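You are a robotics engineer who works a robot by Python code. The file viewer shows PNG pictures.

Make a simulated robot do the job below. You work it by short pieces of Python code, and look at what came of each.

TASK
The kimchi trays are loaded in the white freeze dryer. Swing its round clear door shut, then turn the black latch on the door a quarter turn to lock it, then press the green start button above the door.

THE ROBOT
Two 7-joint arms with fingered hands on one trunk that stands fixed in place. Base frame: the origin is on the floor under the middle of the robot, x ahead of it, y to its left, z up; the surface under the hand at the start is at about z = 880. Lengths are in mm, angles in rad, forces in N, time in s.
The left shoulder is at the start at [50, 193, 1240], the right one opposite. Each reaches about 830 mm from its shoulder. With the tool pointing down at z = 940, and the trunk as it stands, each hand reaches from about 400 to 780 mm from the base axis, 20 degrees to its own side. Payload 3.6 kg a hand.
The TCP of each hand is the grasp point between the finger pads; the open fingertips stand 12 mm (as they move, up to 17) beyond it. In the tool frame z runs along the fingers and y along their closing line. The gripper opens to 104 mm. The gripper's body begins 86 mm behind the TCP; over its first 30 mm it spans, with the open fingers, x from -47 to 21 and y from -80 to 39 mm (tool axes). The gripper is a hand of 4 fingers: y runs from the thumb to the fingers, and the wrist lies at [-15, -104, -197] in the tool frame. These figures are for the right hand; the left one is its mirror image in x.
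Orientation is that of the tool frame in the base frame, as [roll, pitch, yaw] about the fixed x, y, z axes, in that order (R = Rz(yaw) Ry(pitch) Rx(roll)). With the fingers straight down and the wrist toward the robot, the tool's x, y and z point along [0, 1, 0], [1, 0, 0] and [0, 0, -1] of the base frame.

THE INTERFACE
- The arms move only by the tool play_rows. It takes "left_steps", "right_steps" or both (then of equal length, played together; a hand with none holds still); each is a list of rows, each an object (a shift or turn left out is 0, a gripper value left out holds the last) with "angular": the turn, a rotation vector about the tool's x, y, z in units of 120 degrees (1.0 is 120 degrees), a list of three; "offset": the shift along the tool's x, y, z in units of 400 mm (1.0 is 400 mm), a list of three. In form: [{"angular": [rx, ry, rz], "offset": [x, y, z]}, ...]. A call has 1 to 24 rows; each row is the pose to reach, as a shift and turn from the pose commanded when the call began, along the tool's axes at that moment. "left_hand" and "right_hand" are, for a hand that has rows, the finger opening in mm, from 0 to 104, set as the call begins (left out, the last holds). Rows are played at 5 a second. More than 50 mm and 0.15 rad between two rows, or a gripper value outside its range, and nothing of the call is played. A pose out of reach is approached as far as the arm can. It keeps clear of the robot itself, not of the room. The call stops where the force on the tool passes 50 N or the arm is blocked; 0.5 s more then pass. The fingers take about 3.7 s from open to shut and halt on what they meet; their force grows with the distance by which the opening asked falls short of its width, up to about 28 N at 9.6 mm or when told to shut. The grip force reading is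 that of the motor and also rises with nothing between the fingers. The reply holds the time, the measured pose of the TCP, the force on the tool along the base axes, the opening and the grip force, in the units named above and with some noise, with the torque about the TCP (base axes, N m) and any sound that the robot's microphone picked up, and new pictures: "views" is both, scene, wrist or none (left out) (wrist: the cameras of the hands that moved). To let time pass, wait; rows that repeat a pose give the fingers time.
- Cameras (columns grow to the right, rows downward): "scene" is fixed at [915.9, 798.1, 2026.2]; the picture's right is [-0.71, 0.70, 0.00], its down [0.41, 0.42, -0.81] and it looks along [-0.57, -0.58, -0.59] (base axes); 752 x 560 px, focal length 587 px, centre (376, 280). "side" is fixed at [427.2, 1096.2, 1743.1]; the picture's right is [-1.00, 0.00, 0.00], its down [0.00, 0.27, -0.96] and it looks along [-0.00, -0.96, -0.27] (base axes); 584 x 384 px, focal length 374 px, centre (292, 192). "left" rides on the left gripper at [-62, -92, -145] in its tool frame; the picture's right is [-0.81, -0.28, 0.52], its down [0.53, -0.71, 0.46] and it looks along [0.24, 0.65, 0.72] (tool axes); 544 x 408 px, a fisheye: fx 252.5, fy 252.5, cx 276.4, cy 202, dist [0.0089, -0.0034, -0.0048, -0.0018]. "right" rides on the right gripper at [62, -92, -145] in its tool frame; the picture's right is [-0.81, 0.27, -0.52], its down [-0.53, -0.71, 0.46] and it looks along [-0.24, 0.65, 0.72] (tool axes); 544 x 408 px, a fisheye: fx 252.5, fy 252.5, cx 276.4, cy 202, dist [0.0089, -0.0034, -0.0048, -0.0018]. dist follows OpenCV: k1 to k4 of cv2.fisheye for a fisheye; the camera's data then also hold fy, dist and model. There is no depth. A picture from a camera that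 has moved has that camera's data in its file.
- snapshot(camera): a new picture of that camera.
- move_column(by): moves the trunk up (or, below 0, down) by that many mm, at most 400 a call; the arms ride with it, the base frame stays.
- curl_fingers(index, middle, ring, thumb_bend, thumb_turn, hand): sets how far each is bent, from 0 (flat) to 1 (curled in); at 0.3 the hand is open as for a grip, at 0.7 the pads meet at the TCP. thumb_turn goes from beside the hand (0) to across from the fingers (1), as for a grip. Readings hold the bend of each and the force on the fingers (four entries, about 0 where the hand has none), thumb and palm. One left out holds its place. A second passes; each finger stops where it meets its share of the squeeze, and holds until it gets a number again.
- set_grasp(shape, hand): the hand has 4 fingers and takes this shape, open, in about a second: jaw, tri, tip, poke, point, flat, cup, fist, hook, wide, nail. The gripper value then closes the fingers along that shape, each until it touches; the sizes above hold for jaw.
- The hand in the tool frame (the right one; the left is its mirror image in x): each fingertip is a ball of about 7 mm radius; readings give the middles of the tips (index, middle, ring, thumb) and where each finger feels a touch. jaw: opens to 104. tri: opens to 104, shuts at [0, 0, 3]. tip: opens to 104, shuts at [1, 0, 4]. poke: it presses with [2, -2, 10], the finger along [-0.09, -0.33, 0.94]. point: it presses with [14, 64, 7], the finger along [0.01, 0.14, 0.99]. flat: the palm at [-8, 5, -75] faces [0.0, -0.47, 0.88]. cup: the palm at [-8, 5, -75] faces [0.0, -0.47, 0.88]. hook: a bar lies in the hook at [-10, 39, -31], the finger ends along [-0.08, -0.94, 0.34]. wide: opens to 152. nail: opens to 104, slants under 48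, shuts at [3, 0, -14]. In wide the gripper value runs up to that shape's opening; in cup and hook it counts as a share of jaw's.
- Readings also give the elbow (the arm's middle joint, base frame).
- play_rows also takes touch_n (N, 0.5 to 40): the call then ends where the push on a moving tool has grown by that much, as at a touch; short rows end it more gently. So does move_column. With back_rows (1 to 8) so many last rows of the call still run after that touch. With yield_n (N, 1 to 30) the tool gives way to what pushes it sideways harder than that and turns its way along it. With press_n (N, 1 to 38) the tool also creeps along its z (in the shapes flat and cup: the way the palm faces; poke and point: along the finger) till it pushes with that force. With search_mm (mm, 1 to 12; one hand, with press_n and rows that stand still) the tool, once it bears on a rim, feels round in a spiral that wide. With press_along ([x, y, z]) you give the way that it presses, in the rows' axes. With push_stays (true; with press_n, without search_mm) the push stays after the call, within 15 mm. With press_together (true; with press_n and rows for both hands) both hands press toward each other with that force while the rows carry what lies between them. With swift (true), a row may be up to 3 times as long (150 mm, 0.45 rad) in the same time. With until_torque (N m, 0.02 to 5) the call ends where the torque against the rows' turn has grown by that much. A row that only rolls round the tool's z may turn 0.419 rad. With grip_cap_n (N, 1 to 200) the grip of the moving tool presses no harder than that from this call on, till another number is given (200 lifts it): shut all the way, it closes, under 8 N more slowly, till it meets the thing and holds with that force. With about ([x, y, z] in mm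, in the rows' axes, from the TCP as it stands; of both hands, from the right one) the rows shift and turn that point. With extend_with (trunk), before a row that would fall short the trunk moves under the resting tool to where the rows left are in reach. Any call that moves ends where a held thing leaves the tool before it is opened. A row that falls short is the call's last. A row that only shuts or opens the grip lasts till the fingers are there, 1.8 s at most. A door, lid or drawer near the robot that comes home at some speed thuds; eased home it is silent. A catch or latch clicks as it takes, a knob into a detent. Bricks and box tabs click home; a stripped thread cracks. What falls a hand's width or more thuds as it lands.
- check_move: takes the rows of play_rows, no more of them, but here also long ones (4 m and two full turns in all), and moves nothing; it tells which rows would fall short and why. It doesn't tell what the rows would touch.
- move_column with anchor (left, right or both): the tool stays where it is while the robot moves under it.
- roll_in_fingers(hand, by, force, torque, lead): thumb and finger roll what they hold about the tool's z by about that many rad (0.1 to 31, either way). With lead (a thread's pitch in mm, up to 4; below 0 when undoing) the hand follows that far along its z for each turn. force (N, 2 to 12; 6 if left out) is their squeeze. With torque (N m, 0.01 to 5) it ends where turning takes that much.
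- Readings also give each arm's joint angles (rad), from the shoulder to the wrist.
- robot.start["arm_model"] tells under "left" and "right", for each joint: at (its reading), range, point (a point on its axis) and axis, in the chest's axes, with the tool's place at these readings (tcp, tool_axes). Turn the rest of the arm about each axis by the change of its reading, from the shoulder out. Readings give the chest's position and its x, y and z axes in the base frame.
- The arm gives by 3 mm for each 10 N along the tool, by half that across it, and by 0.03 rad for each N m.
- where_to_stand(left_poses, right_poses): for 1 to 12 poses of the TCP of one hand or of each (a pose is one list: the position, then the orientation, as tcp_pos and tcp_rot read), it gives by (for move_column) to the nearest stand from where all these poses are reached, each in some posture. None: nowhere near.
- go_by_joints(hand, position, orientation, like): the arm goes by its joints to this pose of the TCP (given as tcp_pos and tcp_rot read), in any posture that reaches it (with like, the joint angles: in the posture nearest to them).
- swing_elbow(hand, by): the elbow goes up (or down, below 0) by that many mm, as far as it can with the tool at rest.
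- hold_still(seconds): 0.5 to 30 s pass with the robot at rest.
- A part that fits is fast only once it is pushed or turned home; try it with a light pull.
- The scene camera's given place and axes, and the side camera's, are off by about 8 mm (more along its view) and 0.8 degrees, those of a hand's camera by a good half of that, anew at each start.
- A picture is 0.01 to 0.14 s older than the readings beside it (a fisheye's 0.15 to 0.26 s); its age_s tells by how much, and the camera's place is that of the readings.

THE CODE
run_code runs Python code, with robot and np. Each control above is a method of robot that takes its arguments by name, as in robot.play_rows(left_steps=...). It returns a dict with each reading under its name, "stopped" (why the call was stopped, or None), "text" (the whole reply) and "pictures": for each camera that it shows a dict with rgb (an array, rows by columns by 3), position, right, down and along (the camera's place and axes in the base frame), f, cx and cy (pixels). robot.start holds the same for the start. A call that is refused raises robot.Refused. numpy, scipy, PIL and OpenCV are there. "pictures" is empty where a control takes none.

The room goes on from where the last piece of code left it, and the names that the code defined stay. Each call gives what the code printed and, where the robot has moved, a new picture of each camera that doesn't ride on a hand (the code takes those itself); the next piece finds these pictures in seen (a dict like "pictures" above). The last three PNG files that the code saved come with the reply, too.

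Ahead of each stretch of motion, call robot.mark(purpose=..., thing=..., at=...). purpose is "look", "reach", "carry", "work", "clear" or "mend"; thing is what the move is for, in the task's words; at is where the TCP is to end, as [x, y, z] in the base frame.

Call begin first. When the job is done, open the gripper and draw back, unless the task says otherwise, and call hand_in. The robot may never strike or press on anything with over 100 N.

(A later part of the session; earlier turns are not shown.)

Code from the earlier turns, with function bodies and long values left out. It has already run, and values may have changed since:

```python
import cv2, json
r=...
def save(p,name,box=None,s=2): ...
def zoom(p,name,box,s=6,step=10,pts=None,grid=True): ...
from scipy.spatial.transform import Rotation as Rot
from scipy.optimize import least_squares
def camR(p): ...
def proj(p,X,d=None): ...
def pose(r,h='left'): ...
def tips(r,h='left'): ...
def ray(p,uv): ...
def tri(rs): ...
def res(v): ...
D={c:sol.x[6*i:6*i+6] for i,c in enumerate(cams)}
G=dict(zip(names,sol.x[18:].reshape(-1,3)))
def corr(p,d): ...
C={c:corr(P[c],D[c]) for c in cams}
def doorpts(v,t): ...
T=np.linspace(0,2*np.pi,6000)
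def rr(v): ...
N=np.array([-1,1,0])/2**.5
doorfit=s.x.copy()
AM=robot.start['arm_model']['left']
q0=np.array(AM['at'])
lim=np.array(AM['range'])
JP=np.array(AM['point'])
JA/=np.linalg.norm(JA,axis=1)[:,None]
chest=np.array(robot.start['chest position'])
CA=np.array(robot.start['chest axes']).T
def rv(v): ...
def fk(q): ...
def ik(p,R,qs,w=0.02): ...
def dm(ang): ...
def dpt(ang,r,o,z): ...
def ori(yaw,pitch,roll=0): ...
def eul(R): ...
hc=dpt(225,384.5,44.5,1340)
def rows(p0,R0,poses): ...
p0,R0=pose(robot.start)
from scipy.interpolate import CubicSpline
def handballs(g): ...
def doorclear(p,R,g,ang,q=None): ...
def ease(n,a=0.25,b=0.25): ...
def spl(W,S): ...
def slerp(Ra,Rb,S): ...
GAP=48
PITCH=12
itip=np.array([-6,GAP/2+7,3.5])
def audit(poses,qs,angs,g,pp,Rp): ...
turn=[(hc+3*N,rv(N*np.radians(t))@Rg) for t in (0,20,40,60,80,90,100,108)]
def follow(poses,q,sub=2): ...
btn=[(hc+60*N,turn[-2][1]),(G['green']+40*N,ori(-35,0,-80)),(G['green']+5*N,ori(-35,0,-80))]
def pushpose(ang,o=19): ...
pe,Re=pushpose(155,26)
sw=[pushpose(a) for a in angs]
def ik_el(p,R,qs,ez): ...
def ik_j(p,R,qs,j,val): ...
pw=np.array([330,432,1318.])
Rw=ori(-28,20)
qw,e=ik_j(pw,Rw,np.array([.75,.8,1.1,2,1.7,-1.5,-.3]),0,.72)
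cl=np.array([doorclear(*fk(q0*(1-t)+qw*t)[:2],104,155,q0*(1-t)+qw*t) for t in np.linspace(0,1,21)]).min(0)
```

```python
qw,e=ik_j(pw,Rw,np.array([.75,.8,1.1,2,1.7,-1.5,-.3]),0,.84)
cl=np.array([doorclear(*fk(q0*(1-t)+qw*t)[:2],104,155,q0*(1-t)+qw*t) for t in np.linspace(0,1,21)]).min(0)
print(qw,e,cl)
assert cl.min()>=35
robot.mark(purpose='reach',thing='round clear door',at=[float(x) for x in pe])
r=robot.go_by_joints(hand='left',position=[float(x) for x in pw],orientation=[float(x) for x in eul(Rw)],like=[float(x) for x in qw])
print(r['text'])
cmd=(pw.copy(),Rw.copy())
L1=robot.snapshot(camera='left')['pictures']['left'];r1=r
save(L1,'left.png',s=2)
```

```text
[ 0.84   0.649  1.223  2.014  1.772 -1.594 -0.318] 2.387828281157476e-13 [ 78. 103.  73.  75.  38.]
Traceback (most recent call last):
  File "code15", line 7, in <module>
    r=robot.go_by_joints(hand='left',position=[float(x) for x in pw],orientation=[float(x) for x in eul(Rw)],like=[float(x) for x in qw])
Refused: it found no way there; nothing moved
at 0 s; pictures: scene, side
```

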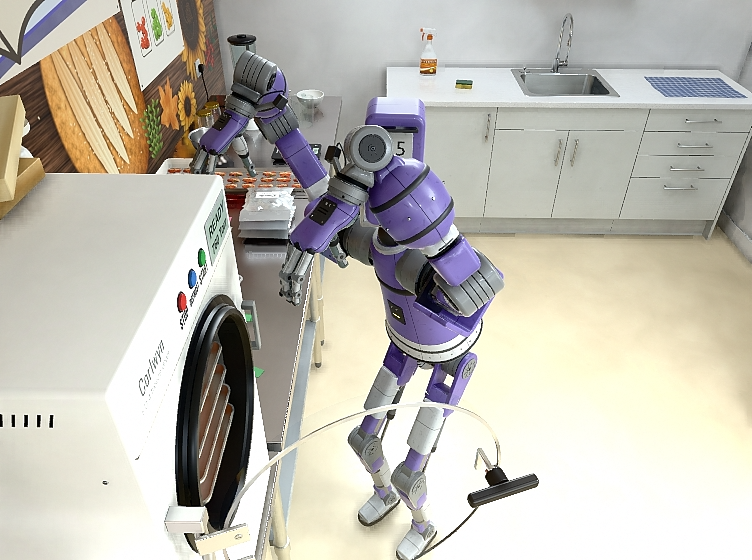

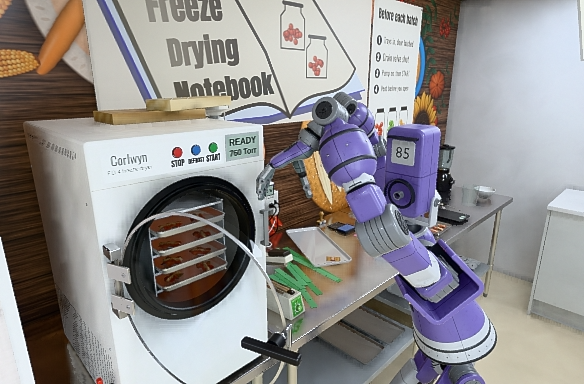

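```python
TA=np.array(AM['tool_axes']).T;u_,_,vt_=np.linalg.svd(TA);TA=u_@vt_
u_,_,vt_=np.linalg.svd(CA);CA=u_@vt_
def fkj(q):
    R=np.eye(3);t=np.zeros(3);pts=[];ax=[]
    for i in range(7):
        pts.append(R@JP[i]+t);ax.append(R@JA[i])
        Ri=rv(JA[i]*(q[i]-q0[i]));t=t+R@(JP[i]-Ri@JP[i]);R=R@Ri
    p=chest+CA@(R@np.array(AM['tcp'])+t);pts=chest+np.array(pts)@CA.T;ax=np.array(ax)@CA.T
    return p,CA@R@TA,np.r_[np.cross(ax,p-pts).T/200,ax.T]
def dls(p,R,q,it=5):
    q=q.copy()
    for _ in range(it):
        a,b,J=fkj(q);e=np.r_[(p-a)/200,cv2.Rodrigues(R@b.T)[0].ravel()]
        if np.linalg.norm(e)<1e-3:break
        for k in range(3):
            dq=J.T@np.linalg.solve(J@J.T+1e-4*np.eye(6),e)
            bad=((q<=lim[:,0]+1e-6)&(dq<0))|((q>=lim[:,1]-1e-6)&(dq>0))
            if not bad.any():break
            J[:,bad]=0
        q=np.clip(q+dq*min(1,.3/max(1e-9,abs(dq).max())),lim[:,0],lim[:,1])
    return q,np.linalg.norm(e)*200
def path2(mid,midang,S):
    W=np.array([np.r_[p0,0,90,0],np.r_[mid,midang],np.r_[dpt(155,428,-25,1258),-35.5,PITCH+1,0],np.r_[dpt(155,408,32,1254),-35.5,PITCH,0],np.r_[pe,-35.5,PITCH,0]])
    sc=np.array([1,1,1,3,3,3.]);k=np.r_[0,np.cumsum(np.linalg.norm(np.diff(W*sc,axis=0),axis=1)**.75)];k/=k[-1]
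    from scipy.interpolate import PchipInterpolator
    Y=np.c_[CubicSpline(k,W[:,:2],bc_type='natural')(S),PchipInterpolator(k,W[:,2:])(S)]
    return [(y[:3],ori(*y[3:])) for y in Y]
out=[]
import itertools,time
t0=time.time()
for mid,yw,pt,ro in itertools.product([(400,300,1300),(420,260,1300),(410,300,1400),(380,330,1250),(430,240,1400)],(-35,-10,15),(10,40,70),(0,-30,30)):
    q=q0.copy();em=0;jl=0
    for p,R in path2(mid,(yw,pt,ro),np.linspace(0,1,33)[1:]):
        qn,e=dls(p,R,q);em=max(em,e);jl+=np.linalg.norm(qn-q);q=qn
        if em>5:break
    if em<=5: out.append((q[0],mid,yw,pt,ro,round(em,1),round(jl,1),q.round(2)))
print(time.time()-t0,len(out))
for o in sorted(out,key=lambda o:o[0])[:50]:print(o[1:])
```

```text
2.989183187484741 8
((430, 240, 1400), -10, 40, -30, np.float64(2.7), np.float64(7.2), array([ 1.52,  1.45, -1.26,  0.73,  0.51,  1.42,  1.38]))
((410, 300, 1400), -10, 10, 30, np.float64(0.1), np.float64(6.2), array([ 1.56,  1.45, -1.31,  0.73,  0.52,  1.42,  1.38]))
((380, 330, 1250), -35, 10, 0, np.float64(2.9), np.float64(6.5), array([ 2.06,  1.45, -1.97,  0.73,  0.69,  1.46,  1.32]))
((400, 300, 1300), -35, 10, 0, np.float64(0.2), np.float64(7.2), array([ 2.38,  1.42, -2.44,  0.73,  0.84,  1.5 ,  1.28]))
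((430, 240, 1400), -10, 10, 30, np.float64(0.1), np.float64(6.9), array([ 2.39,  1.42, -2.45,  0.73,  0.84,  1.5 ,  1.28]))
((410, 300, 1400), -35, 10, -30, np.float64(0.2), np.float64(6.8), array([ 2.42,  1.41, -2.5 ,  0.73,  0.86,  1.5 ,  1.27]))
((430, 240, 1400), -35, 10, -30, np.float64(0.1), np.float64(8.5), array([ 2.45,  1.4 , -2.56,  0.73,  0.89,  1.51,  1.27]))
((430, 240, 1400), -35, 10, 0, np.float64(0.2), np.float64(9.6), array([ 2.45,  1.4 , -2.56,  0.73,  0.89,  1.51,  1.27]))
at 0 s; pictures: none, as the robot has not moved
```

```python
def dense(poses,pp,Rp,dl=25,da=.1):
    out=[]
    for p,R in poses:
        n=max(1,int(np.ceil(np.linalg.norm(p-pp)/dl)),int(np.ceil(Rot.from_matrix(Rp.T@R).magnitude()/da)))
        ts=np.arange(1,n+1)/n
        out+=[(pp*(1-t)+p*t,RR) for t,RR in zip(ts,slerp(Rp,R,ts))];pp,Rp=p,R
    return out
def run(poses,q,stop=5):
    em=0;jl=0;Q=[]
    for p,R in poses:
        qn,e=dls(p,R,q);em=max(em,e);jl+=np.linalg.norm(qn-q);q=qn;Q.append(q)
        if em>stop:break
    return q,em,jl,np.array(Q)
seg1=dense(sw+turn[:1],pe,Re);seg2=dense(turn[1:-1],*turn[0]);seg3=dense(btn,*turn[-2])
rng=np.random.default_rng(0);out=[];t0=time.time()
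while time.time()-t0<40:
    mid=rng.uniform([350,220,1230],[460,420,1470]).round();an=rng.uniform([-45,-10,-45],[20,70,45]).round()
    q,em,jl,Q=run(path2(mid,an,np.linspace(0,1,33)[1:]),q0)
    if em>3:continue
    q1,e1,j1,_=run(seg1,q);q2,e2,j2,_=run(seg2,q1)
    out.append((jl+j1+j2+(100 if max(e1,e2)>5 else 0),mid,an,round(jl,1),q.round(2),round(e1),q1.round(2),round(e2),q2.round(2)))
print(len(out))
for o in sorted(out,key=lambda o:o[0])[:25]:print(round(o[0],1),*o[1:])
```

```text
158
14.9 [ 457.  235. 1441.] [-21.  -7.  31.] 9.0 [ 0.97  1.09  0.41  0.73 -0.67  1.45  1.8 ] 0 [ 1.01  1.23 -0.36  2.21 -1.05 -0.03  2.57] 0 [ 1.65  1.32 -0.84  2.42  0.72 -0.87  2.77]
110.9 [ 458.  248. 1338.] [-37.  25. -41.] 6.7 [ 2.4   1.41 -2.47  0.73  0.85  1.5   1.28] 9 [ 2.97  1.83 -2.57  2.11  0.5   0.46  0.99] 34 [ 2.94  1.33 -2.54  2.24  1.84  0.54 -0.  ]
111.0 [ 442.  273. 1240.] [-36.  31. -26.] 6.8 [ 2.39  1.42 -2.46  0.73  0.84  1.5   1.28] 9 [ 2.97  1.83 -2.57  2.11  0.5   0.46  0.99] 34 [ 2.94  1.33 -2.54  2.24  1.84  0.54 -0.  ]
111.2 [ 440.  314. 1325.] [-39.  15. -23.] 6.9 [ 2.43  1.41 -2.52  0.73  0.87  1.51  1.27] 9 [ 2.97  1.83 -2.57  2.11  0.5   0.46  0.99] 34 [ 2.94  1.33 -2.54  2.24  1.84  0.54 -0.  ]
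111.3 [ 458.  338. 1433.] [-11.  16. -10.] 5.8 [ 2.01  1.45 -1.91  0.73  0.67  1.45  1.33] 0 [ 2.35  1.42 -1.87  2.21  1.69  0.39 -0.01] 9 [ 2.97  1.31 -2.49  2.41  2.86  0.65  0.07]
111.3 [ 457.  308. 1363.] [-12.  25.  -3.] 5.9 [ 2.06  1.45 -1.98  0.73  0.69  1.46  1.32] 0 [ 2.43  1.41 -1.96  2.21  1.69  0.4  -0.  ] 9 [ 2.97  1.31 -2.49  2.41  2.86  0.65  0.07]
111.4 [ 437.  411. 1280.] [-20.  21. -11.] 6.0 [ 2.1   1.45 -2.03  0.73  0.7   1.46  1.32] 0 [ 2.49  1.41 -2.03  2.21  1.69  0.41 -0.  ] 9 [ 2.97  1.31 -2.49  2.41  2.86  0.65  0.07]
111.5 [ 434.  309. 1387.] [-1. 22.  4.] 6.1 [ 2.12  1.45 -2.05  0.73  0.71  1.46  1.32] 0 [ 2.52  1.41 -2.06  2.21  1.7   0.42  0.  ] 9 [ 2.97  1.31 -2.49  2.41  2.86  0.65  0.07]
111.5 [ 409.  383. 1469.] [-22.   4. -10.] 6.0 [ 2.    1.45 -1.89  0.73  0.66  1.45  1.33] 0 [ 2.32  1.42 -1.85  2.21  1.69  0.38 -0.01] 9 [ 2.97  1.31 -2.49  2.41  2.86  0.65  0.07]
111.5 [ 458.  413. 1424.] [13. 17. -9.] 6.2 [ 2.27  1.43 -2.26  0.73  0.77  1.48  1.3 ] 0 [ 2.83  1.36 -2.41  2.21  1.71  0.5   0.02] 9 [ 2.97  1.31 -2.49  2.41  2.86  0.65  0.07]
111.6 [ 428.  328. 1403.] [-42.   4. -16.] 6.1 [ 2.01  1.45 -1.91  0.73  0.67  1.45  1.33] 0 [ 2.35  1.42 -1.87  2.21  1.69  0.39 -0.01] 9 [ 2.97  1.31 -2.49  2.41  2.86  0.65  0.07]
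111.6 [ 438.  359. 1268.] [-11.  28.   7.] 5.9 [ 1.88  1.46 -1.73  0.73  0.62  1.44  1.34] 0 [ 2.15  1.42 -1.66  2.21  1.69  0.36 -0.02] 9 [ 2.97  1.31 -2.49  2.41  2.86  0.65  0.07]
111.6 [ 456.  253. 1251.] [-25.  41. -21.] 6.1 [ 2.02  1.45 -1.91  0.73  0.67  1.45  1.33] 0 [ 2.35  1.42 -1.88  2.21  1.69  0.39 -0.01] 9 [ 2.97  1.31 -2.49  2.41  2.86  0.65  0.07]
111.6 [ 441.  258. 1354.] [-34.  25. -41.] 6.2 [ 2.13  1.45 -2.07  0.73  0.71  1.46  1.32] 0 [ 2.54  1.4  -2.09  2.21  1.7   0.42  0.  ] 9 [ 2.97  1.31 -2.49  2.41  2.86  0.65  0.07]
111.6 [ 409.  388. 1344.] [-4. 14. 11.] 6.2 [ 2.06  1.45 -1.98  0.73  0.69  1.46  1.32] 0 [ 2.43  1.41 -1.96  2.21  1.69  0.4  -0.  ] 9 [ 2.97  1.31 -2.49  2.41  2.86  0.65  0.07]
111.6 [ 433.  380. 1258.] [-19.  18.  12.] 6.2 [ 2.1   1.45 -2.02  0.73  0.7   1.46  1.32] 0 [ 2.48  1.41 -2.02  2.21  1.69  0.41 -0.  ] 9 [ 2.97  1.31 -2.49  2.41  2.86  0.65  0.07]
111.6 [ 377.  370. 1353.] [-42.  -2. -20.] 6.3 [ 2.13  1.45 -2.07  0.73  0.71  1.46  1.32] 0 [ 2.54  1.4  -2.09  2.21  1.7   0.42  0.  ] 9 [ 2.97  1.31 -2.49  2.41  2.86  0.65  0.07]
111.6 [ 411.  420. 1282.] [-16.  -6.  28.] 7.4 [ 2.4   1.41 -2.47  0.73  0.85  1.5   1.28] 9 [ 2.97  1.83 -2.57  2.11  0.5   0.46  0.99] 34 [ 2.94  1.33 -2.54  2.24  1.84  0.54 -0.  ]
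111.7 [ 443.  319. 1401.] [-24.  18. -11.] 5.8 [ 1.75  1.46 -1.57  0.73  0.58  1.43  1.36] 0 [ 1.99  1.42 -1.49  2.21  1.68  0.33 -0.03] 9 [ 2.97  1.31 -2.49  2.41  2.86  0.65  0.07]
111.7 [ 414.  388. 1269.] [-17.  20.   7.] 6.0 [ 1.86  1.46 -1.7   0.73  0.62  1.44  1.35] 0 [ 2.13  1.42 -1.63  2.21  1.69  0.35 -0.02] 9 [ 2.97  1.31 -2.49  2.41  2.86  0.65  0.07]
111.7 [ 433.  327. 1391.] [ 1.  6. 38.] 6.2 [ 1.98  1.45 -1.87  0.73  0.66  1.45  1.33] 0 [ 2.3   1.42 -1.83  2.21  1.69  0.38 -0.01] 9 [ 2.97  1.31 -2.49  2.41  2.86  0.65  0.07]
111.7 [ 389.  222. 1453.] [-29.  12. -11.] 6.3 [ 2.1   1.45 -2.03  0.73  0.7   1.46  1.32] 0 [ 2.49  1.41 -2.03  2.21  1.69  0.41 -0.  ] 9 [ 2.97  1.31 -2.49  2.41  2.86  0.65  0.07]
111.7 [ 418.  393. 1315.] [11. 20. 19.] 6.3 [ 2.11  1.45 -2.04  0.73  0.71  1.46  1.32] 0 [ 2.51  1.41 -2.05  2.21  1.69  0.42  0.  ] 9 [ 2.97  1.31 -2.49  2.41  2.86  0.65  0.07]
111.7 [ 406.  347. 1270.] [-44.   8. -15.] 6.3 [ 2.1   1.45 -2.03  0.73  0.7   1.46  1.32] 0 [ 2.49  1.41 -2.03  2.21  1.69  0.41 -0.  ] 9 [ 2.97  1.31 -2.49  2.41  2.86  0.65  0.07]
111.7 [ 366.  370. 1390.] [-17.   1.  15.] 6.1 [ 1.92  1.46 -1.78  0.73  0.64  1.44  1.34] 0 [ 2.21  1.42 -1.72  2.21  1.69  0.37 -0.02] 9 [ 2.97  1.31 -2.49  2.41  2.86  0.65  0.07]
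at 0 s; pictures: none, as the robot has not moved
```

```python
pm=np.array([405,275,1425.]);Rm=ori(-10,62)
S=ease(7,.35,.35)
leg1=[(p0*(1-s)+pm*s,R) for s,R in zip(S,slerp(R0,Rm,S))]
qm=audit(leg1,q0,155,104,p0,R0);print(fk(qm)[2][3])
print(robot.check_move(left_steps=rows(p0,R0,leg1))['text'])
pw=np.array([345,450,1305.]);Rw=ori(-30,18)
qw,e=ik_j(pw,Rw,np.array([.75,.8,1.1,2,1.7,-1.5,-.3]),0,.75)
print(qw,e)
for t in np.linspace(0,1,11):
    q=qm*(1-t)+qw*t;p,R,_=fk(q);print(p.round(),doorclear(p,R,GAP,155,q))
q=qm
for v in (2.3,2.0,1.7,1.4,1.1):
    q,e=ik_j(pm,Rm,q,0,v);print(q.round(2),round(e,1),fk(q)[2][3].round())
print(robot.where_to_stand(left_poses=[[float(x) for x in list(p)+eul(R)] for p,R in [(pw,Rw),(pe,Re),sw[5],sw[-1],turn[0],turn[3],turn[5],turn[6],btn[-1]]])['text'])
```

```text
[ 445.  196. 1473.] step 5 0.023 e 0.0 [ 2.71  0.62 -1.21  1.29  1.55 -2.    0.67] D 515.0 [216. 257. 210. 212.  80.]
[ 439.  207. 1466.] step 14 0.070 e 0.0 [ 2.69  0.71 -1.19  1.41  1.55 -1.95  0.69] D 495.0 [205. 240. 197. 199.  93.]
[ 431.  225. 1456.] step 22 0.110 e 0.0 [ 2.66  0.84 -1.14  1.59  1.55 -1.88  0.7 ] D 462.0 [196. 221. 185. 187. 114.]
[ 421.  243. 1445.] step 23 0.114 e 0.0 [ 2.62  0.98 -1.1   1.75  1.55 -1.79  0.68] D 430.0 [197. 213. 184. 187. 136.]
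[ 413.  260. 1434.] step 22 0.110 e 0.0 [ 2.58  1.12 -1.06  1.88  1.55 -1.68  0.65] D 401.0 [209. 218. 196. 200. 154.]
[ 407.  271. 1427.] step 14 0.070 e 0.0 [ 2.55  1.21 -1.04  1.96  1.56 -1.6   0.63] D 384.0 [209. 228. 206. 210. 167.]
[ 405.  275. 1425.] step 5 0.023 e 0.0 [ 2.54  1.24 -1.03  1.98  1.56 -1.57  0.61] D 379.0 [207. 232. 211. 214. 171.]
[ 143.958  480.617 1322.312]
every row is in reach
left fingertips at the last pose, as now bent (base frame): [[456.0, 260.0, 1450.0], [460.0, 276.0, 1449.0], [462.0, 293.0, 1453.0], [355.0, 284.0, 1395.0]]
[ 0.75   0.659  1.198  1.901  1.854 -1.508 -0.457] 2.2317719670661273e-11
[ 405.  275. 1425.] [210. 232. 211. 214. 189.]
[ 403.  251. 1431.] [207. 215. 193. 197. 173.]
[ 401.  234. 1435.] [191. 201. 177. 180. 163.]
[ 398.  226. 1437.] [177. 192. 163. 164. 160.]
[ 396.  229. 1437.] [168. 188. 155. 154. 165.]
[ 395.  244. 1433.] [161. 184. 147. 148. 179.]
[ 394.  270. 1423.] [151. 174. 137. 140. 199.]
[ 393.  306. 1405.] [139. 155. 127. 130. 229.]
[ 386.  350. 1379.] [128. 139. 118. 121. 268.]
[ 372.  399. 1345.] [111. 142. 105. 108. 315.]
[ 345.  450. 1305.] [ 93. 127.  77.  78. 371.]
[ 2.3   1.17 -0.73  1.98  1.49 -1.68  0.61] 0.0 [ 172.  473. 1309.]
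[ 2.02  0.9  -0.25  1.98  1.28 -2.01  0.55] 0.0 [ 247.  433. 1284.]
[ 2.02  0.9  -0.25  1.98  1.28 -2.01  0.55] 0.0 [ 247.  433. 1284.]
[ 2.02  0.9  -0.25  1.98  1.28 -2.01  0.55] 0.0 [ 247.  433. 1284.]
[ 2.02  0.9  -0.25  1.98  1.28 -2.01  0.55] 0.0 [ 247.  433. 1284.]
solution.py:74: UserWarning: Gimbal lock detected. Setting third angle to zero since it is not possible to uniquely determine all angles.
by: -100.0
at 0 s; pictures: scene, side
```

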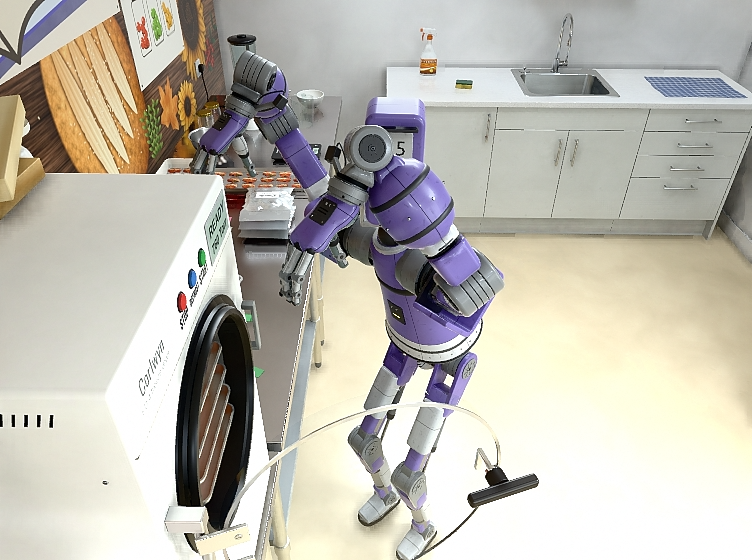

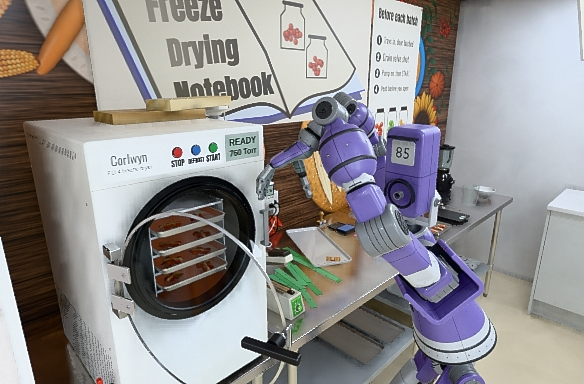

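```python
import warnings;warnings.filterwarnings('ignore')
def wts(poses): return robot.where_to_stand(left_poses=[[float(x) for x in list(p)+eul(R)] for p,R in poses])['text']
for n,ps in [('pw',(pw,Rw)),('pw0',(np.array([330,432,1318.]),ori(-28,20))),('pe',(pe,Re)),('sw5',sw[5]),('sw10',sw[-1]),('btn',btn[-1])]+[('turn%d'%i,t) for i,t in enumerate(turn)]+[('back',btn[0])]:
    print(n,wts([ps]))
for pt in (0,6,20,28):
    print(pt,[wts([(hc+3*N,rv(N*np.radians(t))@ori(-45,pt))]) for t in (0,60,90,100)])
```

```text
pw by: 0.0
pw0 by: 0.0
pe by: -100.0
sw5 by: 0.0
sw10 by: 0.0
btn by: 0.0
turn0 by: 0.0
turn1 by: 0.0
turn2 by: 0.0
turn3 by: 0.0
turn4 by: 0.0
turn5 by: 0.0
turn6 by: 0.0
turn7 by: 0.0
back by: 0.0
0 ['by: 0.0', 'by: 0.0', 'by: -100.0', 'by: 0.0']
6 ['by: 0.0', 'by: 0.0', 'by: 0.0', 'by: 0.0']
20 ['by: 0.0', 'by: 0.0', 'by: 0.0', 'by: 0.0']
28 ['by: 0.0', 'by: 0.0', 'by: 0.0', 'by: 0.0']
at 0 s; pictures: scene, side
```

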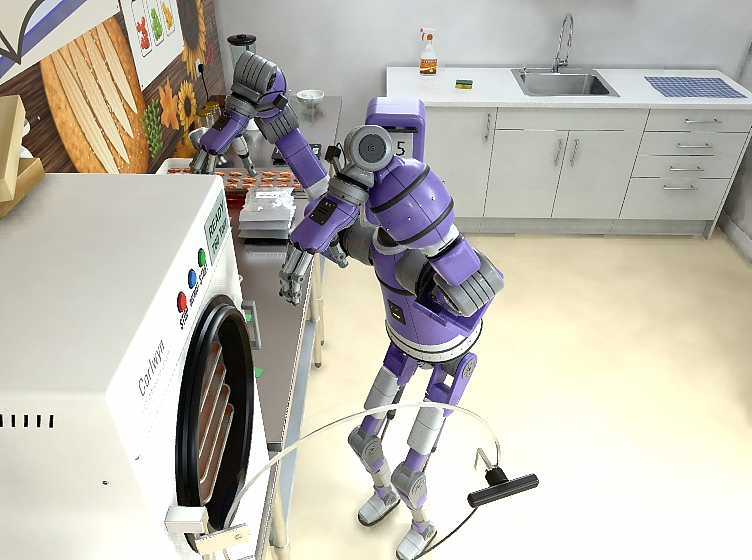

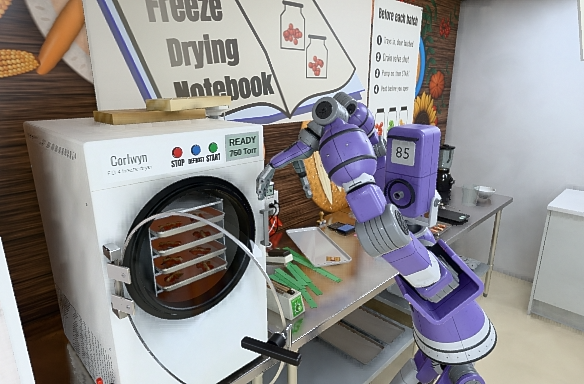

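```python
for mid,an in [((443,319,1401),(-24,18,-11)),((410,300,1400),(-10,10,30)),((414,388,1269),(-17,20,7))]:
    pa=path2(mid,an,np.linspace(0,1,25)[1:])
    print(robot.check_move(left_steps=rows(p0,R0,pa))['text'].split('\n')[0])
    print(robot.check_move(left_steps=rows(p0,R0,pa[1::2]+sw[2::2]+turn[:7]))['text'].split('\n')[0])
for yw in (-35.5,-33,-30,-27):
    R=ori(yw,PITCH);p=dpt(155,360,26,1284)-R@itip
    print(yw,np.linalg.norm(p+R@[15,-104,-197]-[50.7,193,1240]).round(),wts([(p,R)]))
```

```text
every row is in reach
left hand would fall short: row 22, 23, 24 (row 22: joint 1, 5 at its end (1 is at the shoulder); short by 3.0 mm and 0.384 rad; another posture of the arm reaches the last pose; with extend_with the robot looks for a place from which the rows are in reach)
every row is in reach
left hand would fall short: row 22, 23, 24 (row 22: joint 1, 5 at its end (1 is at the shoulder); short by 2.0 mm and 0.384 rad; another posture of the arm reaches the last pose; with extend_with the robot looks for a place from which the rows are in reach)
every row is in reach
left hand would fall short: row 22, 23, 24 (row 22: joint 1, 5 at its end (1 is at the shoulder); short by 2.0 mm and 0.401 rad; another posture of the arm reaches the last pose; with extend_with the robot looks for a place from which the rows are in reach)
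-35.5 581.0 by: -100.0
-33 572.0 by: -100.0
-30 560.0 by: -100.0
-27 549.0 by: -100.0
at 0 s; pictures: scene, side
```

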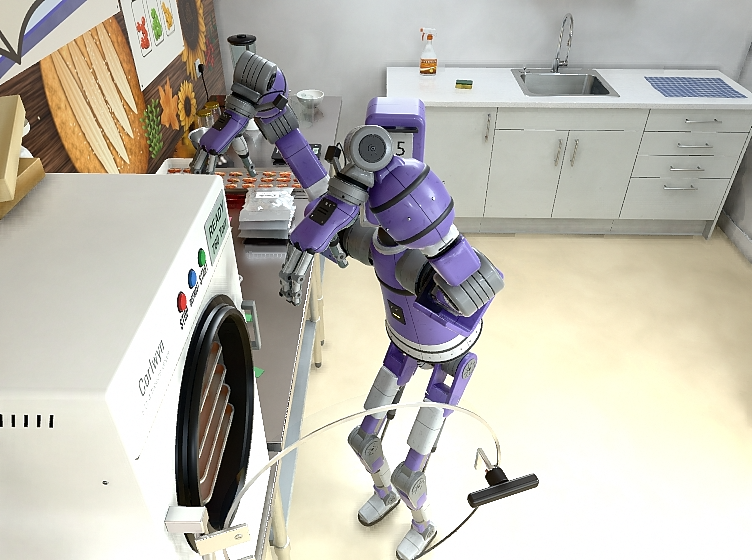

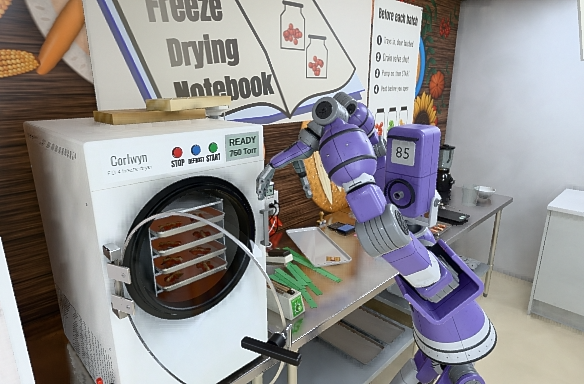

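```python
def swing(q,by):
    p,R,_=fkj(q);z0=fk(q)[2][3,2];L=0
    for i in range(300):
        _,_,J=fkj(q);n=np.linalg.svd(J)[2][-1]
        z=fk(q)[2][3,2];g=(fk(q+1e-3*n)[2][3,2]-z)/1e-3
        if z-z0<=by or abs(g)<3:break
        qn=q-np.sign(g)*n*.03
        if (qn<lim[:,0]).any() or (qn>lim[:,1]).any():break
        q,_=dls(p,R,qn);L+=.03
    return q,fk(q)[2][3,2]-z0,L
def leg2f(pm,am,S):
    from scipy.interpolate import PchipInterpolator
    W=np.array([np.r_[pm,am],np.r_[dpt(155,432,-35,1258),-35,PITCH+2,0],np.r_[dpt(155,408,32,1254),-35.5,PITCH,0],np.r_[pe,-35.5,PITCH,0]])
    sc=np.array([1,1,1,2,2,2.]);k=np.r_[0,np.cumsum(np.linalg.norm(np.diff(W*sc,axis=0),axis=1)**.7)];k/=k[-1]
    Y=np.c_[CubicSpline(k,W[:,:2],bc_type='natural')(S),PchipInterpolator(k,W[:,2:])(S)]
    return [(y[:3],ori(*y[3:])) for y in Y]
for pm,am in [((405,275,1425),(-10,62,0)),((410,290,1390),(-14,52,0)),((400,320,1370),(-18,45,0)),((390,350,1350),(-22,36,0)),((400,340,1360),(-10,35,0)),((380,380,1330),(-25,30,0)),((400,380,1330),(-15,25,0))]:
    pm=np.array(pm,float);qm,e,jl,_=run(dense([(pm,ori(*am))],p0,R0),q0)
    print(pm,am,qm.round(2),round(e,1),round(jl,1),fk(qm)[2][3].round())
    for by in (-60,-120,-180,-300):
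        q,dz,L=swing(qm,by)
        qa,ea,ja,Qa=run(leg2f(pm,am,np.linspace(0,1,20)[1:]),q);q1,e1,j1,Q1=run(seg1,qa);q2,e2,j2,_=run(seg2,q1);q3,e3,j3,_=run(seg3,q2)
        print('    ',by,round(dz),round(L,1),q.round(2),'|',round(ea),qa.round(2),'|',round(e1),q1.round(2),'|',round(e2),q2.round(2),round(e3),'J',round(jl+L+ja+j1+j2,1))
        if dz>by+5:break
```

```text
[ 405.  275. 1425.] (-10, 62, 0) [ 2.53  1.24 -1.02  1.98  1.56 -1.57  0.61] 0.0 1.1 [ 145.  480. 1322.]
     -60 -38 1.1 [ 2.02  0.9  -0.25  1.98  1.28 -2.01  0.55] | 0 [ 1.3   0.86  0.96  0.73  1.66 -1.73 -1.19] | 0 [ 1.16 -0.15  0.56  2.21  1.17 -1.47 -0.45] | 0 [ 1.37 -0.39  0.51  2.42  0.25 -2.01  1.16] 0 J 11.1
[ 410.  290. 1390.] (-14, 52, 0) [ 2.37  1.51 -1.01  2.16  1.55 -1.2   0.54] 0.0 1.6 [  83.  503. 1272.]
     -60 -60 1.8 [ 1.59  1.02  0.08  2.16  1.3  -1.75  0.46] | 0 [ 1.28  0.87  0.93  0.73  1.7  -1.71 -1.19] | 0 [ 1.13 -0.11  0.53  2.21  1.19 -1.42 -0.43] | 0 [ 1.37 -0.39  0.51  2.42  0.25 -2.01  1.16] 0 J 11.7
     -120 -69 2.2 [ 1.64  0.76  0.19  2.16  1.15 -2.    0.37] | 0 [ 1.36  0.83  1.05  0.73  1.52 -1.79 -1.19] | 0 [ 1.25 -0.29  0.68  2.21  1.09 -1.63 -0.52] | 0 [ 1.37 -0.39  0.51  2.42  0.25 -2.01  1.16] 0 J 11.8
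[ 400.  320. 1370.] (-18, 45, 0) [ 2.29  1.76 -1.08  2.21  1.7  -0.88  0.31] 0.0 2.1 [  15.  504. 1241.]
     -60 -22 0.9 [ 2.96  1.74 -1.67  2.21  1.63 -1.    0.33] | 10 [ 2.97  2.05 -2.07  1.4   2.86 -1.13 -1.33] | 58 [ 2.97  1.88 -2.18  1.3   2.86 -0.95 -1.35] | 80 [ 2.97  1.74 -2.35  2.35  2.57  0.05 -0.83] 246 J 7.4
[ 390.  350. 1350.] (-22, 36, 0) [ 2.33  1.96 -1.29  2.21  1.99 -0.59 -0.1 ] 0.1 2.8 [ -39.  492. 1211.]
     -60 -50 0.8 [ 2.96  1.95 -1.73  2.21  1.79 -0.83  0.02] | 7 [ 2.97  2.07 -2.06  1.42  2.86 -1.12 -1.32] | 58 [ 2.97  1.88 -2.18  1.3   2.86 -0.95 -1.35] | 80 [ 2.97  1.74 -2.35  2.35  2.57  0.05 -0.83] 246 J 7.5
[ 400.  340. 1360.] (-10, 35, 0) [ 2.32  1.92 -1.22  2.36  1.36 -0.65  0.55] 0.0 2.4 [ -28.  496. 1219.]
     -60 -43 0.8 [ 2.95  1.89 -1.71  2.36  1.34 -0.87  0.48] | 13 [ 2.97  2.04 -2.07  1.38  2.86 -1.13 -1.33] | 58 [ 2.97  1.88 -2.18  1.3   2.86 -0.95 -1.35] | 80 [ 2.97  1.74 -2.35  2.35  2.57  0.05 -0.83] 246 J 8.0
[ 380.  380. 1330.] (-25, 30, 0) [ 2.5   2.07 -1.53  2.15  2.31 -0.57 -0.54] 0.2 3.3 [ -54.  481. 1174.]
     -60 -49 0.7 [ 2.96  2.09 -1.79  2.15  2.03 -0.77 -0.32] | 12 [ 2.97  2.05 -2.07  1.38  2.86 -1.13 -1.33] | 58 [ 2.97  1.88 -2.18  1.3   2.86 -0.95 -1.35] | 80 [ 2.97  1.74 -2.35  2.35  2.57  0.05 -0.83] 246 J 7.5
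[ 400.  380. 1330.] (-15, 25, 0) [ 2.39  2.09 -1.53  2.28  1.86 -0.27 -0.15] 0.2 3.3 [ -66.  478. 1184.]
     -60 -61 0.7 [ 2.89  2.12 -1.82  2.28  1.64 -0.54 -0.03] | 12 [ 2.97  2.05 -2.07  1.39  2.86 -1.13 -1.33] | 58 [ 2.97  1.88 -2.18  1.3   2.86 -0.95 -1.35] | 80 [ 2.97  1.74 -2.35  2.35  2.57  0.05 -0.83] 246 J 8.1
     -120 -69 0.8 [ 2.96  2.13 -1.86  2.28  1.62 -0.58 -0.03] | 12 [ 2.97  2.05 -2.07  1.39  2.86 -1.13 -1.33] | 58 [ 2.97  1.88 -2.18  1.3   2.86 -0.95 -1.35] | 80 [ 2.97  1.74 -2.35  2.35  2.57  0.05 -0.83] 246 J 8.2
at 0 s; pictures: none, as the robot has not moved
```

```python
for pm,am in [((410,290,1390),(-14,52,0)),((410,290,1360),(-14,55,0)),((405,310,1330),(-18,58,0))]:
    pm=np.array(pm,float);l1=dense([(pm,ori(*am))],p0,R0);qm,e,jl,Q=run(l1,q0)
    print(pm,am,qm.round(2),round(e,1),round(jl,1),fk(qm)[2][3].round(),np.min([doorclear(p,R,104,155,q) for (p,R),q in zip(l1,Q)],0))
    for by in (-10,-20,-30,-40,-50,-70):
        q,dz,L=swing(qm,by);l2=leg2f(pm,am,np.linspace(0,1,20)[1:])
        qa,ea,ja,Qa=run(l2,q);q1,e1,j1,Q1=run(seg1,qa);q2,e2,j2,_=run(seg2,q1);q3,e3,j3,_=run(seg3,q2)
        print('    ',by,round(L,1),q.round(2),'|',round(ea),qa.round(2),'|',round(e1),q1.round(2),'|',round(e2),q2.round(2),round(e3),'J',round(jl+L+ja+j1+j2,1),np.min([doorclear(p,R,GAP,155,q) for (p,R),q in zip(l2[:-3],Qa)],0))
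```

```text
[ 410.  290. 1390.] (-14, 52, 0) [ 2.37  1.51 -1.01  2.16  1.55 -1.2   0.54] 0.0 1.6 [  83.  503. 1272.] [192. 210. 179. 182.  89.]
     -10 0.8 [ 1.84  1.46 -0.45  2.16  1.52 -1.27  0.54] | 6 [ 2.97  2.07 -2.06  1.43  2.86 -1.12 -1.32] | 58 [ 2.97  1.88 -2.18  1.3   2.86 -0.95 -1.35] | 80 [ 2.97  1.74 -2.35  2.35  2.57  0.05 -0.83] 246 J 8.3 [ 24.  46.  35.  17. 222.]
     -20 1.1 [ 1.67  1.39 -0.23  2.16  1.49 -1.35  0.53] | 6 [ 2.97  2.07 -2.06  1.43  2.86 -1.12 -1.32] | 58 [ 2.97  1.88 -2.18  1.3   2.86 -0.95 -1.35] | 80 [ 2.97  1.74 -2.35  2.35  2.57  0.05 -0.83] 246 J 8.9 [ 24.  46.  35.  17. 222.]
     -30 1.3 [ 1.6   1.32 -0.12  2.16  1.45 -1.43  0.52] | 0 [ 1.23  0.89  0.85  0.73  1.81 -1.67 -1.2 ] | 0 [ 1.06  0.02  0.44  2.21  1.24 -1.28 -0.37] | 0 [ 1.33 -0.32  0.46  2.42  0.31 -1.98  1.25] 0 J 11.7 [ 11.  14.  32.  17. 222.]
     -40 1.4 [ 1.58  1.23 -0.05  2.16  1.41 -1.52  0.51] | 0 [ 1.23  0.89  0.86  0.73  1.8  -1.67 -1.2 ] | 0 [ 1.07  0.    0.45  2.21  1.23 -1.3  -0.38] | 0 [ 1.34 -0.33  0.47  2.42  0.3  -1.99  1.23] 0 J 11.7 [ 11.  14.  32.  17. 222.]
     -50 1.6 [ 1.57  1.14  0.01  2.16  1.37 -1.61  0.49] | 0 [ 1.25  0.88  0.89  0.73  1.76 -1.69 -1.2 ] | 0 [ 1.09 -0.04  0.48  2.21  1.21 -1.35 -0.4 ] | 0 [ 1.36 -0.37  0.5   2.42  0.26 -2.    1.18] 0 J 11.7 [ 11.  14.  32.  17. 222.]
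     -70 2.2 [ 1.64  0.76  0.19  2.16  1.15 -2.    0.37] | 0 [ 1.36  0.83  1.05  0.73  1.52 -1.79 -1.19] | 0 [ 1.25 -0.29  0.68  2.21  1.09 -1.63 -0.52] | 0 [ 1.37 -0.39  0.51  2.42  0.25 -2.01  1.16] 0 J 11.8 [ 11.  14.  32.  17. 222.]
[ 410.  290. 1360.] (-14, 55, 0) [ 2.33  1.56 -1.04  2.21  1.56 -1.18  0.54] 0.1 1.7 [  73.  505. 1265.] [191. 208. 178. 181.  91.]
     -10 0 [ 2.33  1.56 -1.04  2.21  1.56 -1.18  0.54] | 7 [ 2.97  2.07 -2.06  1.42  2.86 -1.12 -1.32] | 58 [ 2.97  1.88 -2.18  1.3   2.86 -0.95 -1.35] | 80 [ 2.97  1.74 -2.35  2.35  2.57  0.05 -0.83] 246 J 6.9 [ 23.  44.  35.  17. 221.]
     -20 0 [ 2.33  1.56 -1.04  2.21  1.56 -1.18  0.54] | 7 [ 2.97  2.07 -2.06  1.42  2.86 -1.12 -1.32] | 58 [ 2.97  1.88 -2.18  1.3   2.86 -0.95 -1.35] | 80 [ 2.97  1.74 -2.35  2.35  2.57  0.05 -0.83] 246 J 6.9 [ 23.  44.  35.  17. 221.]
     -30 0 [ 2.33  1.56 -1.04  2.21  1.56 -1.18  0.54] | 7 [ 2.97  2.07 -2.06  1.42  2.86 -1.12 -1.32] | 58 [ 2.97  1.88 -2.18  1.3   2.86 -0.95 -1.35] | 80 [ 2.97  1.74 -2.35  2.35  2.57  0.05 -0.83] 246 J 6.9 [ 23.  44.  35.  17. 221.]
     -40 0 [ 2.33  1.56 -1.04  2.21  1.56 -1.18  0.54] | 7 [ 2.97  2.07 -2.06  1.42  2.86 -1.12 -1.32] | 58 [ 2.97  1.88 -2.18  1.3   2.86 -0.95 -1.35] | 80 [ 2.97  1.74 -2.35  2.35  2.57  0.05 -0.83] 246 J 6.9 [ 23.  44.  35.  17. 221.]
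     -50 0 [ 2.33  1.56 -1.04  2.21  1.56 -1.18  0.54] | 7 [ 2.97  2.07 -2.06  1.42  2.86 -1.12 -1.32] | 58 [ 2.97  1.88 -2.18  1.3   2.86 -0.95 -1.35] | 80 [ 2.97  1.74 -2.35  2.35  2.57  0.05 -0.83] 246 J 6.9 [ 23.  44.  35.  17. 221.]
     -70 0 [ 2.33  1.56 -1.04  2.21  1.56 -1.18  0.54] | 7 [ 2.97  2.07 -2.06  1.42  2.86 -1.12 -1.32] | 58 [ 2.97  1.88 -2.18  1.3   2.86 -0.95 -1.35] | 80 [ 2.97  1.74 -2.35  2.35  2.57  0.05 -0.83] 246 J 6.9 [ 23.  44.  35.  17. 221.]
[ 405.  310. 1330.] (-18, 58, 0) [ 2.27  1.66 -1.07  2.18  1.69 -1.1   0.35] 0.0 1.9 [  45.  506. 1252.] [180. 207. 176. 179.  91.]
     -10 0.9 [ 2.9   1.65 -1.67  2.18  1.66 -1.15  0.35] | 10 [ 2.97  2.06 -2.07  1.4   2.86 -1.13 -1.33] | 58 [ 2.97  1.88 -2.18  1.3   2.86 -0.95 -1.35] | 80 [ 2.97  1.74 -2.35  2.35  2.57  0.05 -0.83] 246 J 7.2 [ 22.  38.  35.  16. 236.]
     -20 1.0 [ 2.96  1.65 -1.73  2.18  1.66 -1.16  0.35] | 10 [ 2.97  2.06 -2.07  1.4   2.86 -1.13 -1.33] | 58 [ 2.97  1.88 -2.18  1.3   2.86 -0.95 -1.35] | 80 [ 2.97  1.74 -2.35  2.35  2.57  0.05 -0.83] 246 J 7.3 [ 22.  38.  35.  16. 236.]
     -30 1.0 [ 2.96  1.65 -1.73  2.18  1.66 -1.16  0.35] | 10 [ 2.97  2.06 -2.07  1.4   2.86 -1.13 -1.33] | 58 [ 2.97  1.88 -2.18  1.3   2.86 -0.95 -1.35] | 80 [ 2.97  1.74 -2.35  2.35  2.57  0.05 -0.83] 246 J 7.3 [ 22.  38.  35.  16. 236.]
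     -40 1.0 [ 2.96  1.65 -1.73  2.18  1.66 -1.16  0.35] | 10 [ 2.97  2.06 -2.07  1.4   2.86 -1.13 -1.33] | 58 [ 2.97  1.88 -2.18  1.3   2.86 -0.95 -1.35] | 80 [ 2.97  1.74 -2.35  2.35  2.57  0.05 -0.83] 246 J 7.3 [ 22.  38.  35.  16. 236.]
     -50 1.0 [ 2.96  1.65 -1.73  2.18  1.66 -1.16  0.35] | 10 [ 2.97  2.06 -2.07  1.4   2.86 -1.13 -1.33] | 58 [ 2.97  1.88 -2.18  1.3   2.86 -0.95 -1.35] | 80 [ 2.97  1.74 -2.35  2.35  2.57  0.05 -0.83] 246 J 7.3 [ 22.  38.  35.  16. 236.]
     -70 1.0 [ 2.96  1.65 -1.73  2.18  1.66 -1.16  0.35] | 10 [ 2.97  2.06 -2.07  1.4   2.86 -1.13 -1.33] | 58 [ 2.97  1.88 -2.18  1.3   2.86 -0.95 -1.35] | 80 [ 2.97  1.74 -2.35  2.35  2.57  0.05 -0.83] 246 J 7.3 [ 22.  38.  35.  16. 236.]
at 0 s; pictures: none, as the robot has not moved
```

```python
def F(v): return [float(x) for x in v]
def mk(poses): return [dict(offset=F(x['offset']),angular=F(x['angular'])) for x in rows(cmd[0],cmd[1],poses)]
def brief(r):
    print('\n'.join(l for l in r['text'].split('\n') if not l.startswith('right_')))
def play(poses,**k):
    global cmd,last
    r=robot.play_rows(left_steps=mk(poses),**k);last=r
    p,R=pose(r)
    print('stopped:',r['stopped'],'| err',(p-poses[-1][0]).round(1),Rot.from_matrix(R@poses[-1][1].T).as_rotvec().round(3))
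    cmd=(p,R) if (r['stopped'] or 'press_n' in k or 'yield_n' in k) else (poses[-1][0].copy(),poses[-1][1].copy())
    brief(r);return r
cmd=(p0.copy(),R0.copy())
pm=np.array([410,288,1405.]);am=(-13,56,0);Rm=ori(*am)
S=ease(8,.35,.35)
leg1=[(p0*(1-s)+pm*s,R) for s,R in zip(S,slerp(R0,Rm,S))]
robot.mark(purpose='reach',thing='round clear door',at=F(pe))
r=play(leg1,left_hand=GAP)
qm=np.array(r['left_joint angles'])
ok=None
for by in (-30,-40,-50):
    q,dz,L=swing(qm,by);l2=leg2f(pm,am,np.linspace(0,1,20)[1:])
    qa,ea,ja,Qa=run(l2,q);q1,e1,j1,Q1=run(seg1,qa);q2,e2,j2,_=run(seg2,q1)
    print(by,q.round(2),ea,e1,e2,q2.round(2))
    if by==-40 and max(ea,e1,e2)<2: ok=by
if ok:
    r=robot.swing_elbow(hand='left',by=ok);brief(r);last=r
    print(robot.check_move(left_steps=mk(leg2f(pm,am,np.linspace(0,1,12)[1:])+sw[2::2]+turn[:7]))['text'])
L1=robot.snapshot(camera='left')['pictures']['left'];r1=r
save(L1,'left.png',s=2)
```

```text
stopped: None | err [-0.1 -0.1  2.1] [ 0.002 -0.002  0.003]
clock: 2.1
left_tcp_pos: [409.9, 287.9, 1407.1]
left_tcp_rot: [2.547, -0.002, 1.347]
left_ft_force: [0.0, 0.2, 0.0]
left_torque: [0.02, -0.01, -0.01]
left_finger_gap: 47.0
left_grasp_force: 0.1
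left_shape: jaw
left_bend: [0.52, 0.52, 0.51, 0.53, 1.0]
left_finger forces: [0.1, 0.0, 0.0, 0.0, 0.0, 0.1]
left_fingertips: [[-6.1, 30.7, 3.7], [10.6, 31.0, 4.2], [26.8, 32.6, 0.8], [-0.3, -32.6, 3.0]]
left_joint angles: [2.396, 1.403, -0.97, 2.075, 1.562, -1.36, 0.541]
left_elbow: [112.5, 497.2, 1288.2]
left joints allow a turn about the tool's z of: [2.269, -1.222]
trunk travel left (down, up): [-467.0, 69.0]
chest position: [32.0, 0.5, 1246.9]
chest axes: [[0.9343, 0.0, -0.3564], [0.0, 1.0, 0.0], [0.3564, 0.0, 0.9343]]
-30 [ 1.86  1.2  -0.28  2.08  1.43 -1.62  0.52] 1.4604099928320637 0.052988662369750424 0.000587214551375304 [ 1.35 -0.36  0.49  2.42  0.27 -2.    1.2 ]
-40 [ 1.8   1.08 -0.15  2.08  1.36 -1.75  0.5 ] 0.09704878425268514 0.052135297791905975 0.010350970033106602 [ 1.37 -0.39  0.51  2.42  0.25 -2.01  1.16]
-50 [ 1.77  0.93 -0.02  2.08  1.27 -1.9   0.46] 0.18102067144138423 0.04969602420218629 0.0839079714363866 [ 1.37 -0.39  0.51  2.42  0.25 -2.01  1.16]
clock: 3.8
left_tcp_pos: [409.9, 288.1, 1407.4]
left_tcp_rot: [2.547, -0.001, 1.347]
left_ft_force: [-0.3, -0.3, -0.4]
left_torque: [0.0, 0.03, 0.03]
left_finger_gap: 47.4
left_grasp_force: 0.1
left_shape: jaw
left_bend: [0.52, 0.52, 0.51, 0.52, 1.0]
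left_finger forces: [0.1, 0.0, 0.0, 0.0, 0.0, 0.1]
left_fingertips: [[-6.1, 30.7, 3.7], [10.6, 31.0, 4.2], [26.8, 32.6, 0.8], [-0.3, -32.6, 3.0]]
left_joint angles: [1.819, 1.134, -0.204, 2.073, 1.393, -1.689, 0.511]
left_elbow: [189.4, 472.0, 1253.4]
trunk travel left (down, up): [-467.0, 69.0]
chest position: [31.8, 0.6, 1246.9]
chest axes: [[0.9344, 0.0, -0.3563], [0.0, 1.0, -0.0001], [0.3563, 0.0001, 0.9344]]
every row is in reach
left fingertips at the last pose, as now bent (base frame): [[516.0, 165.0, 1341.0], [514.0, 163.0, 1324.0], [511.0, 165.0, 1308.0], [462.0, 132.0, 1345.0]]
at 4 s; pictures: scene, side, left.png
```

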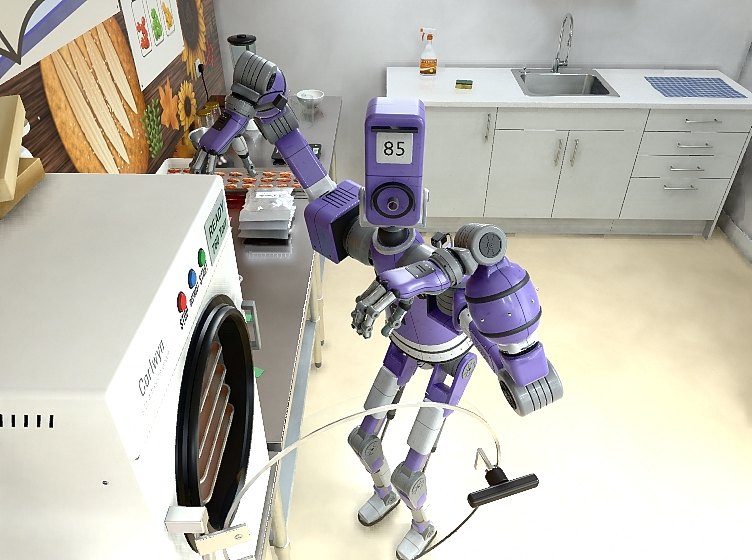

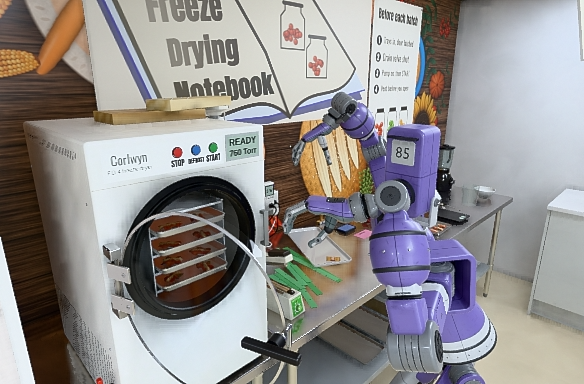

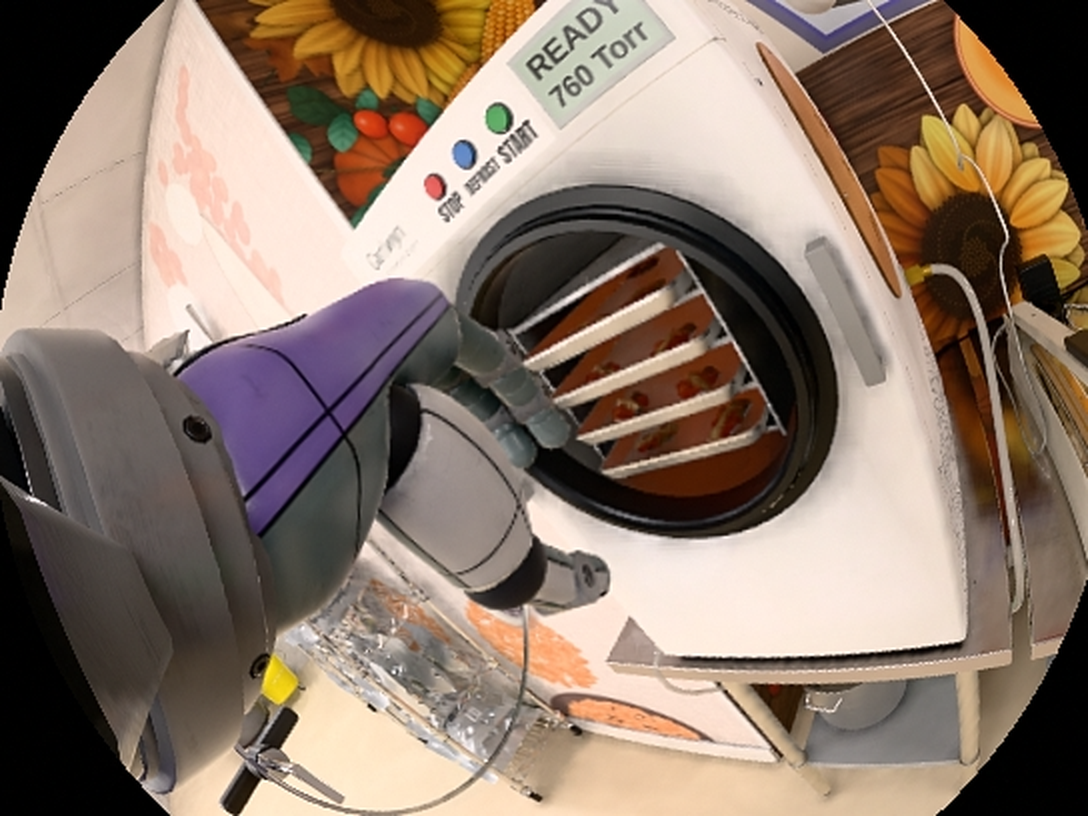

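```python
CL1=corr(L1,D['left'])
pts=proj(CL1,np.array(list(G.values())))
print({n:p.round(1) for n,p in zip(G,pts)})
rimp=proj(CL1,doorpts(doorfit,T[::100]))
zoom(L1,'a.png',(100,330,280,408),s=7,pts=np.r_[pts,rimp])
zoom(L1,'b.png',(200,0,460,210),s=5,pts=pts)
p,R=pose(r1);B=handballs(GAP)
zoom(seen['side'],'c.png',(270,170,430,270),s=8,pts=proj(C['side'],p+B[:,:3]@R.T),grid=False)
S1=dict(seen)
```

```text
{'green': array([249.9,  59.6]), 'blue': array([232.8,  77.6]), 'red': array([218.2,  93.8]), 'dBL': array([281.7,  64.6]), 'dTL': array([255.1,  31.7]), 'dBR': array([339.5,  19.1]), 'dTR': array([307. , -17.7]), 'kTL': array([403.5, 125.6]), 'kTR': array([413.7, 121.3]), 'kBL': array([434.5, 191.4]), 'kBR': array([444.1, 189.4]), 'h1': array([146.8, 356.5]), 'h2': array([117.2, 403.9]), 'shaft': array([150.1, 384. ]), 'camtip': array([175.4, 401.9]), 'bFN': array([213.6, 208.3]), 'bFF': array([217.5, 206. ]), 'bRN': array([224.9, 198. ]), 'bRF': array([228.9, 195.6]), 'screw': array([217. , 231.6]), 'plA': array([222.7, 215.9]), 'plB': array([209.9, 229.2])}
at 4 s; pictures: a.png, b.png, c.png
```

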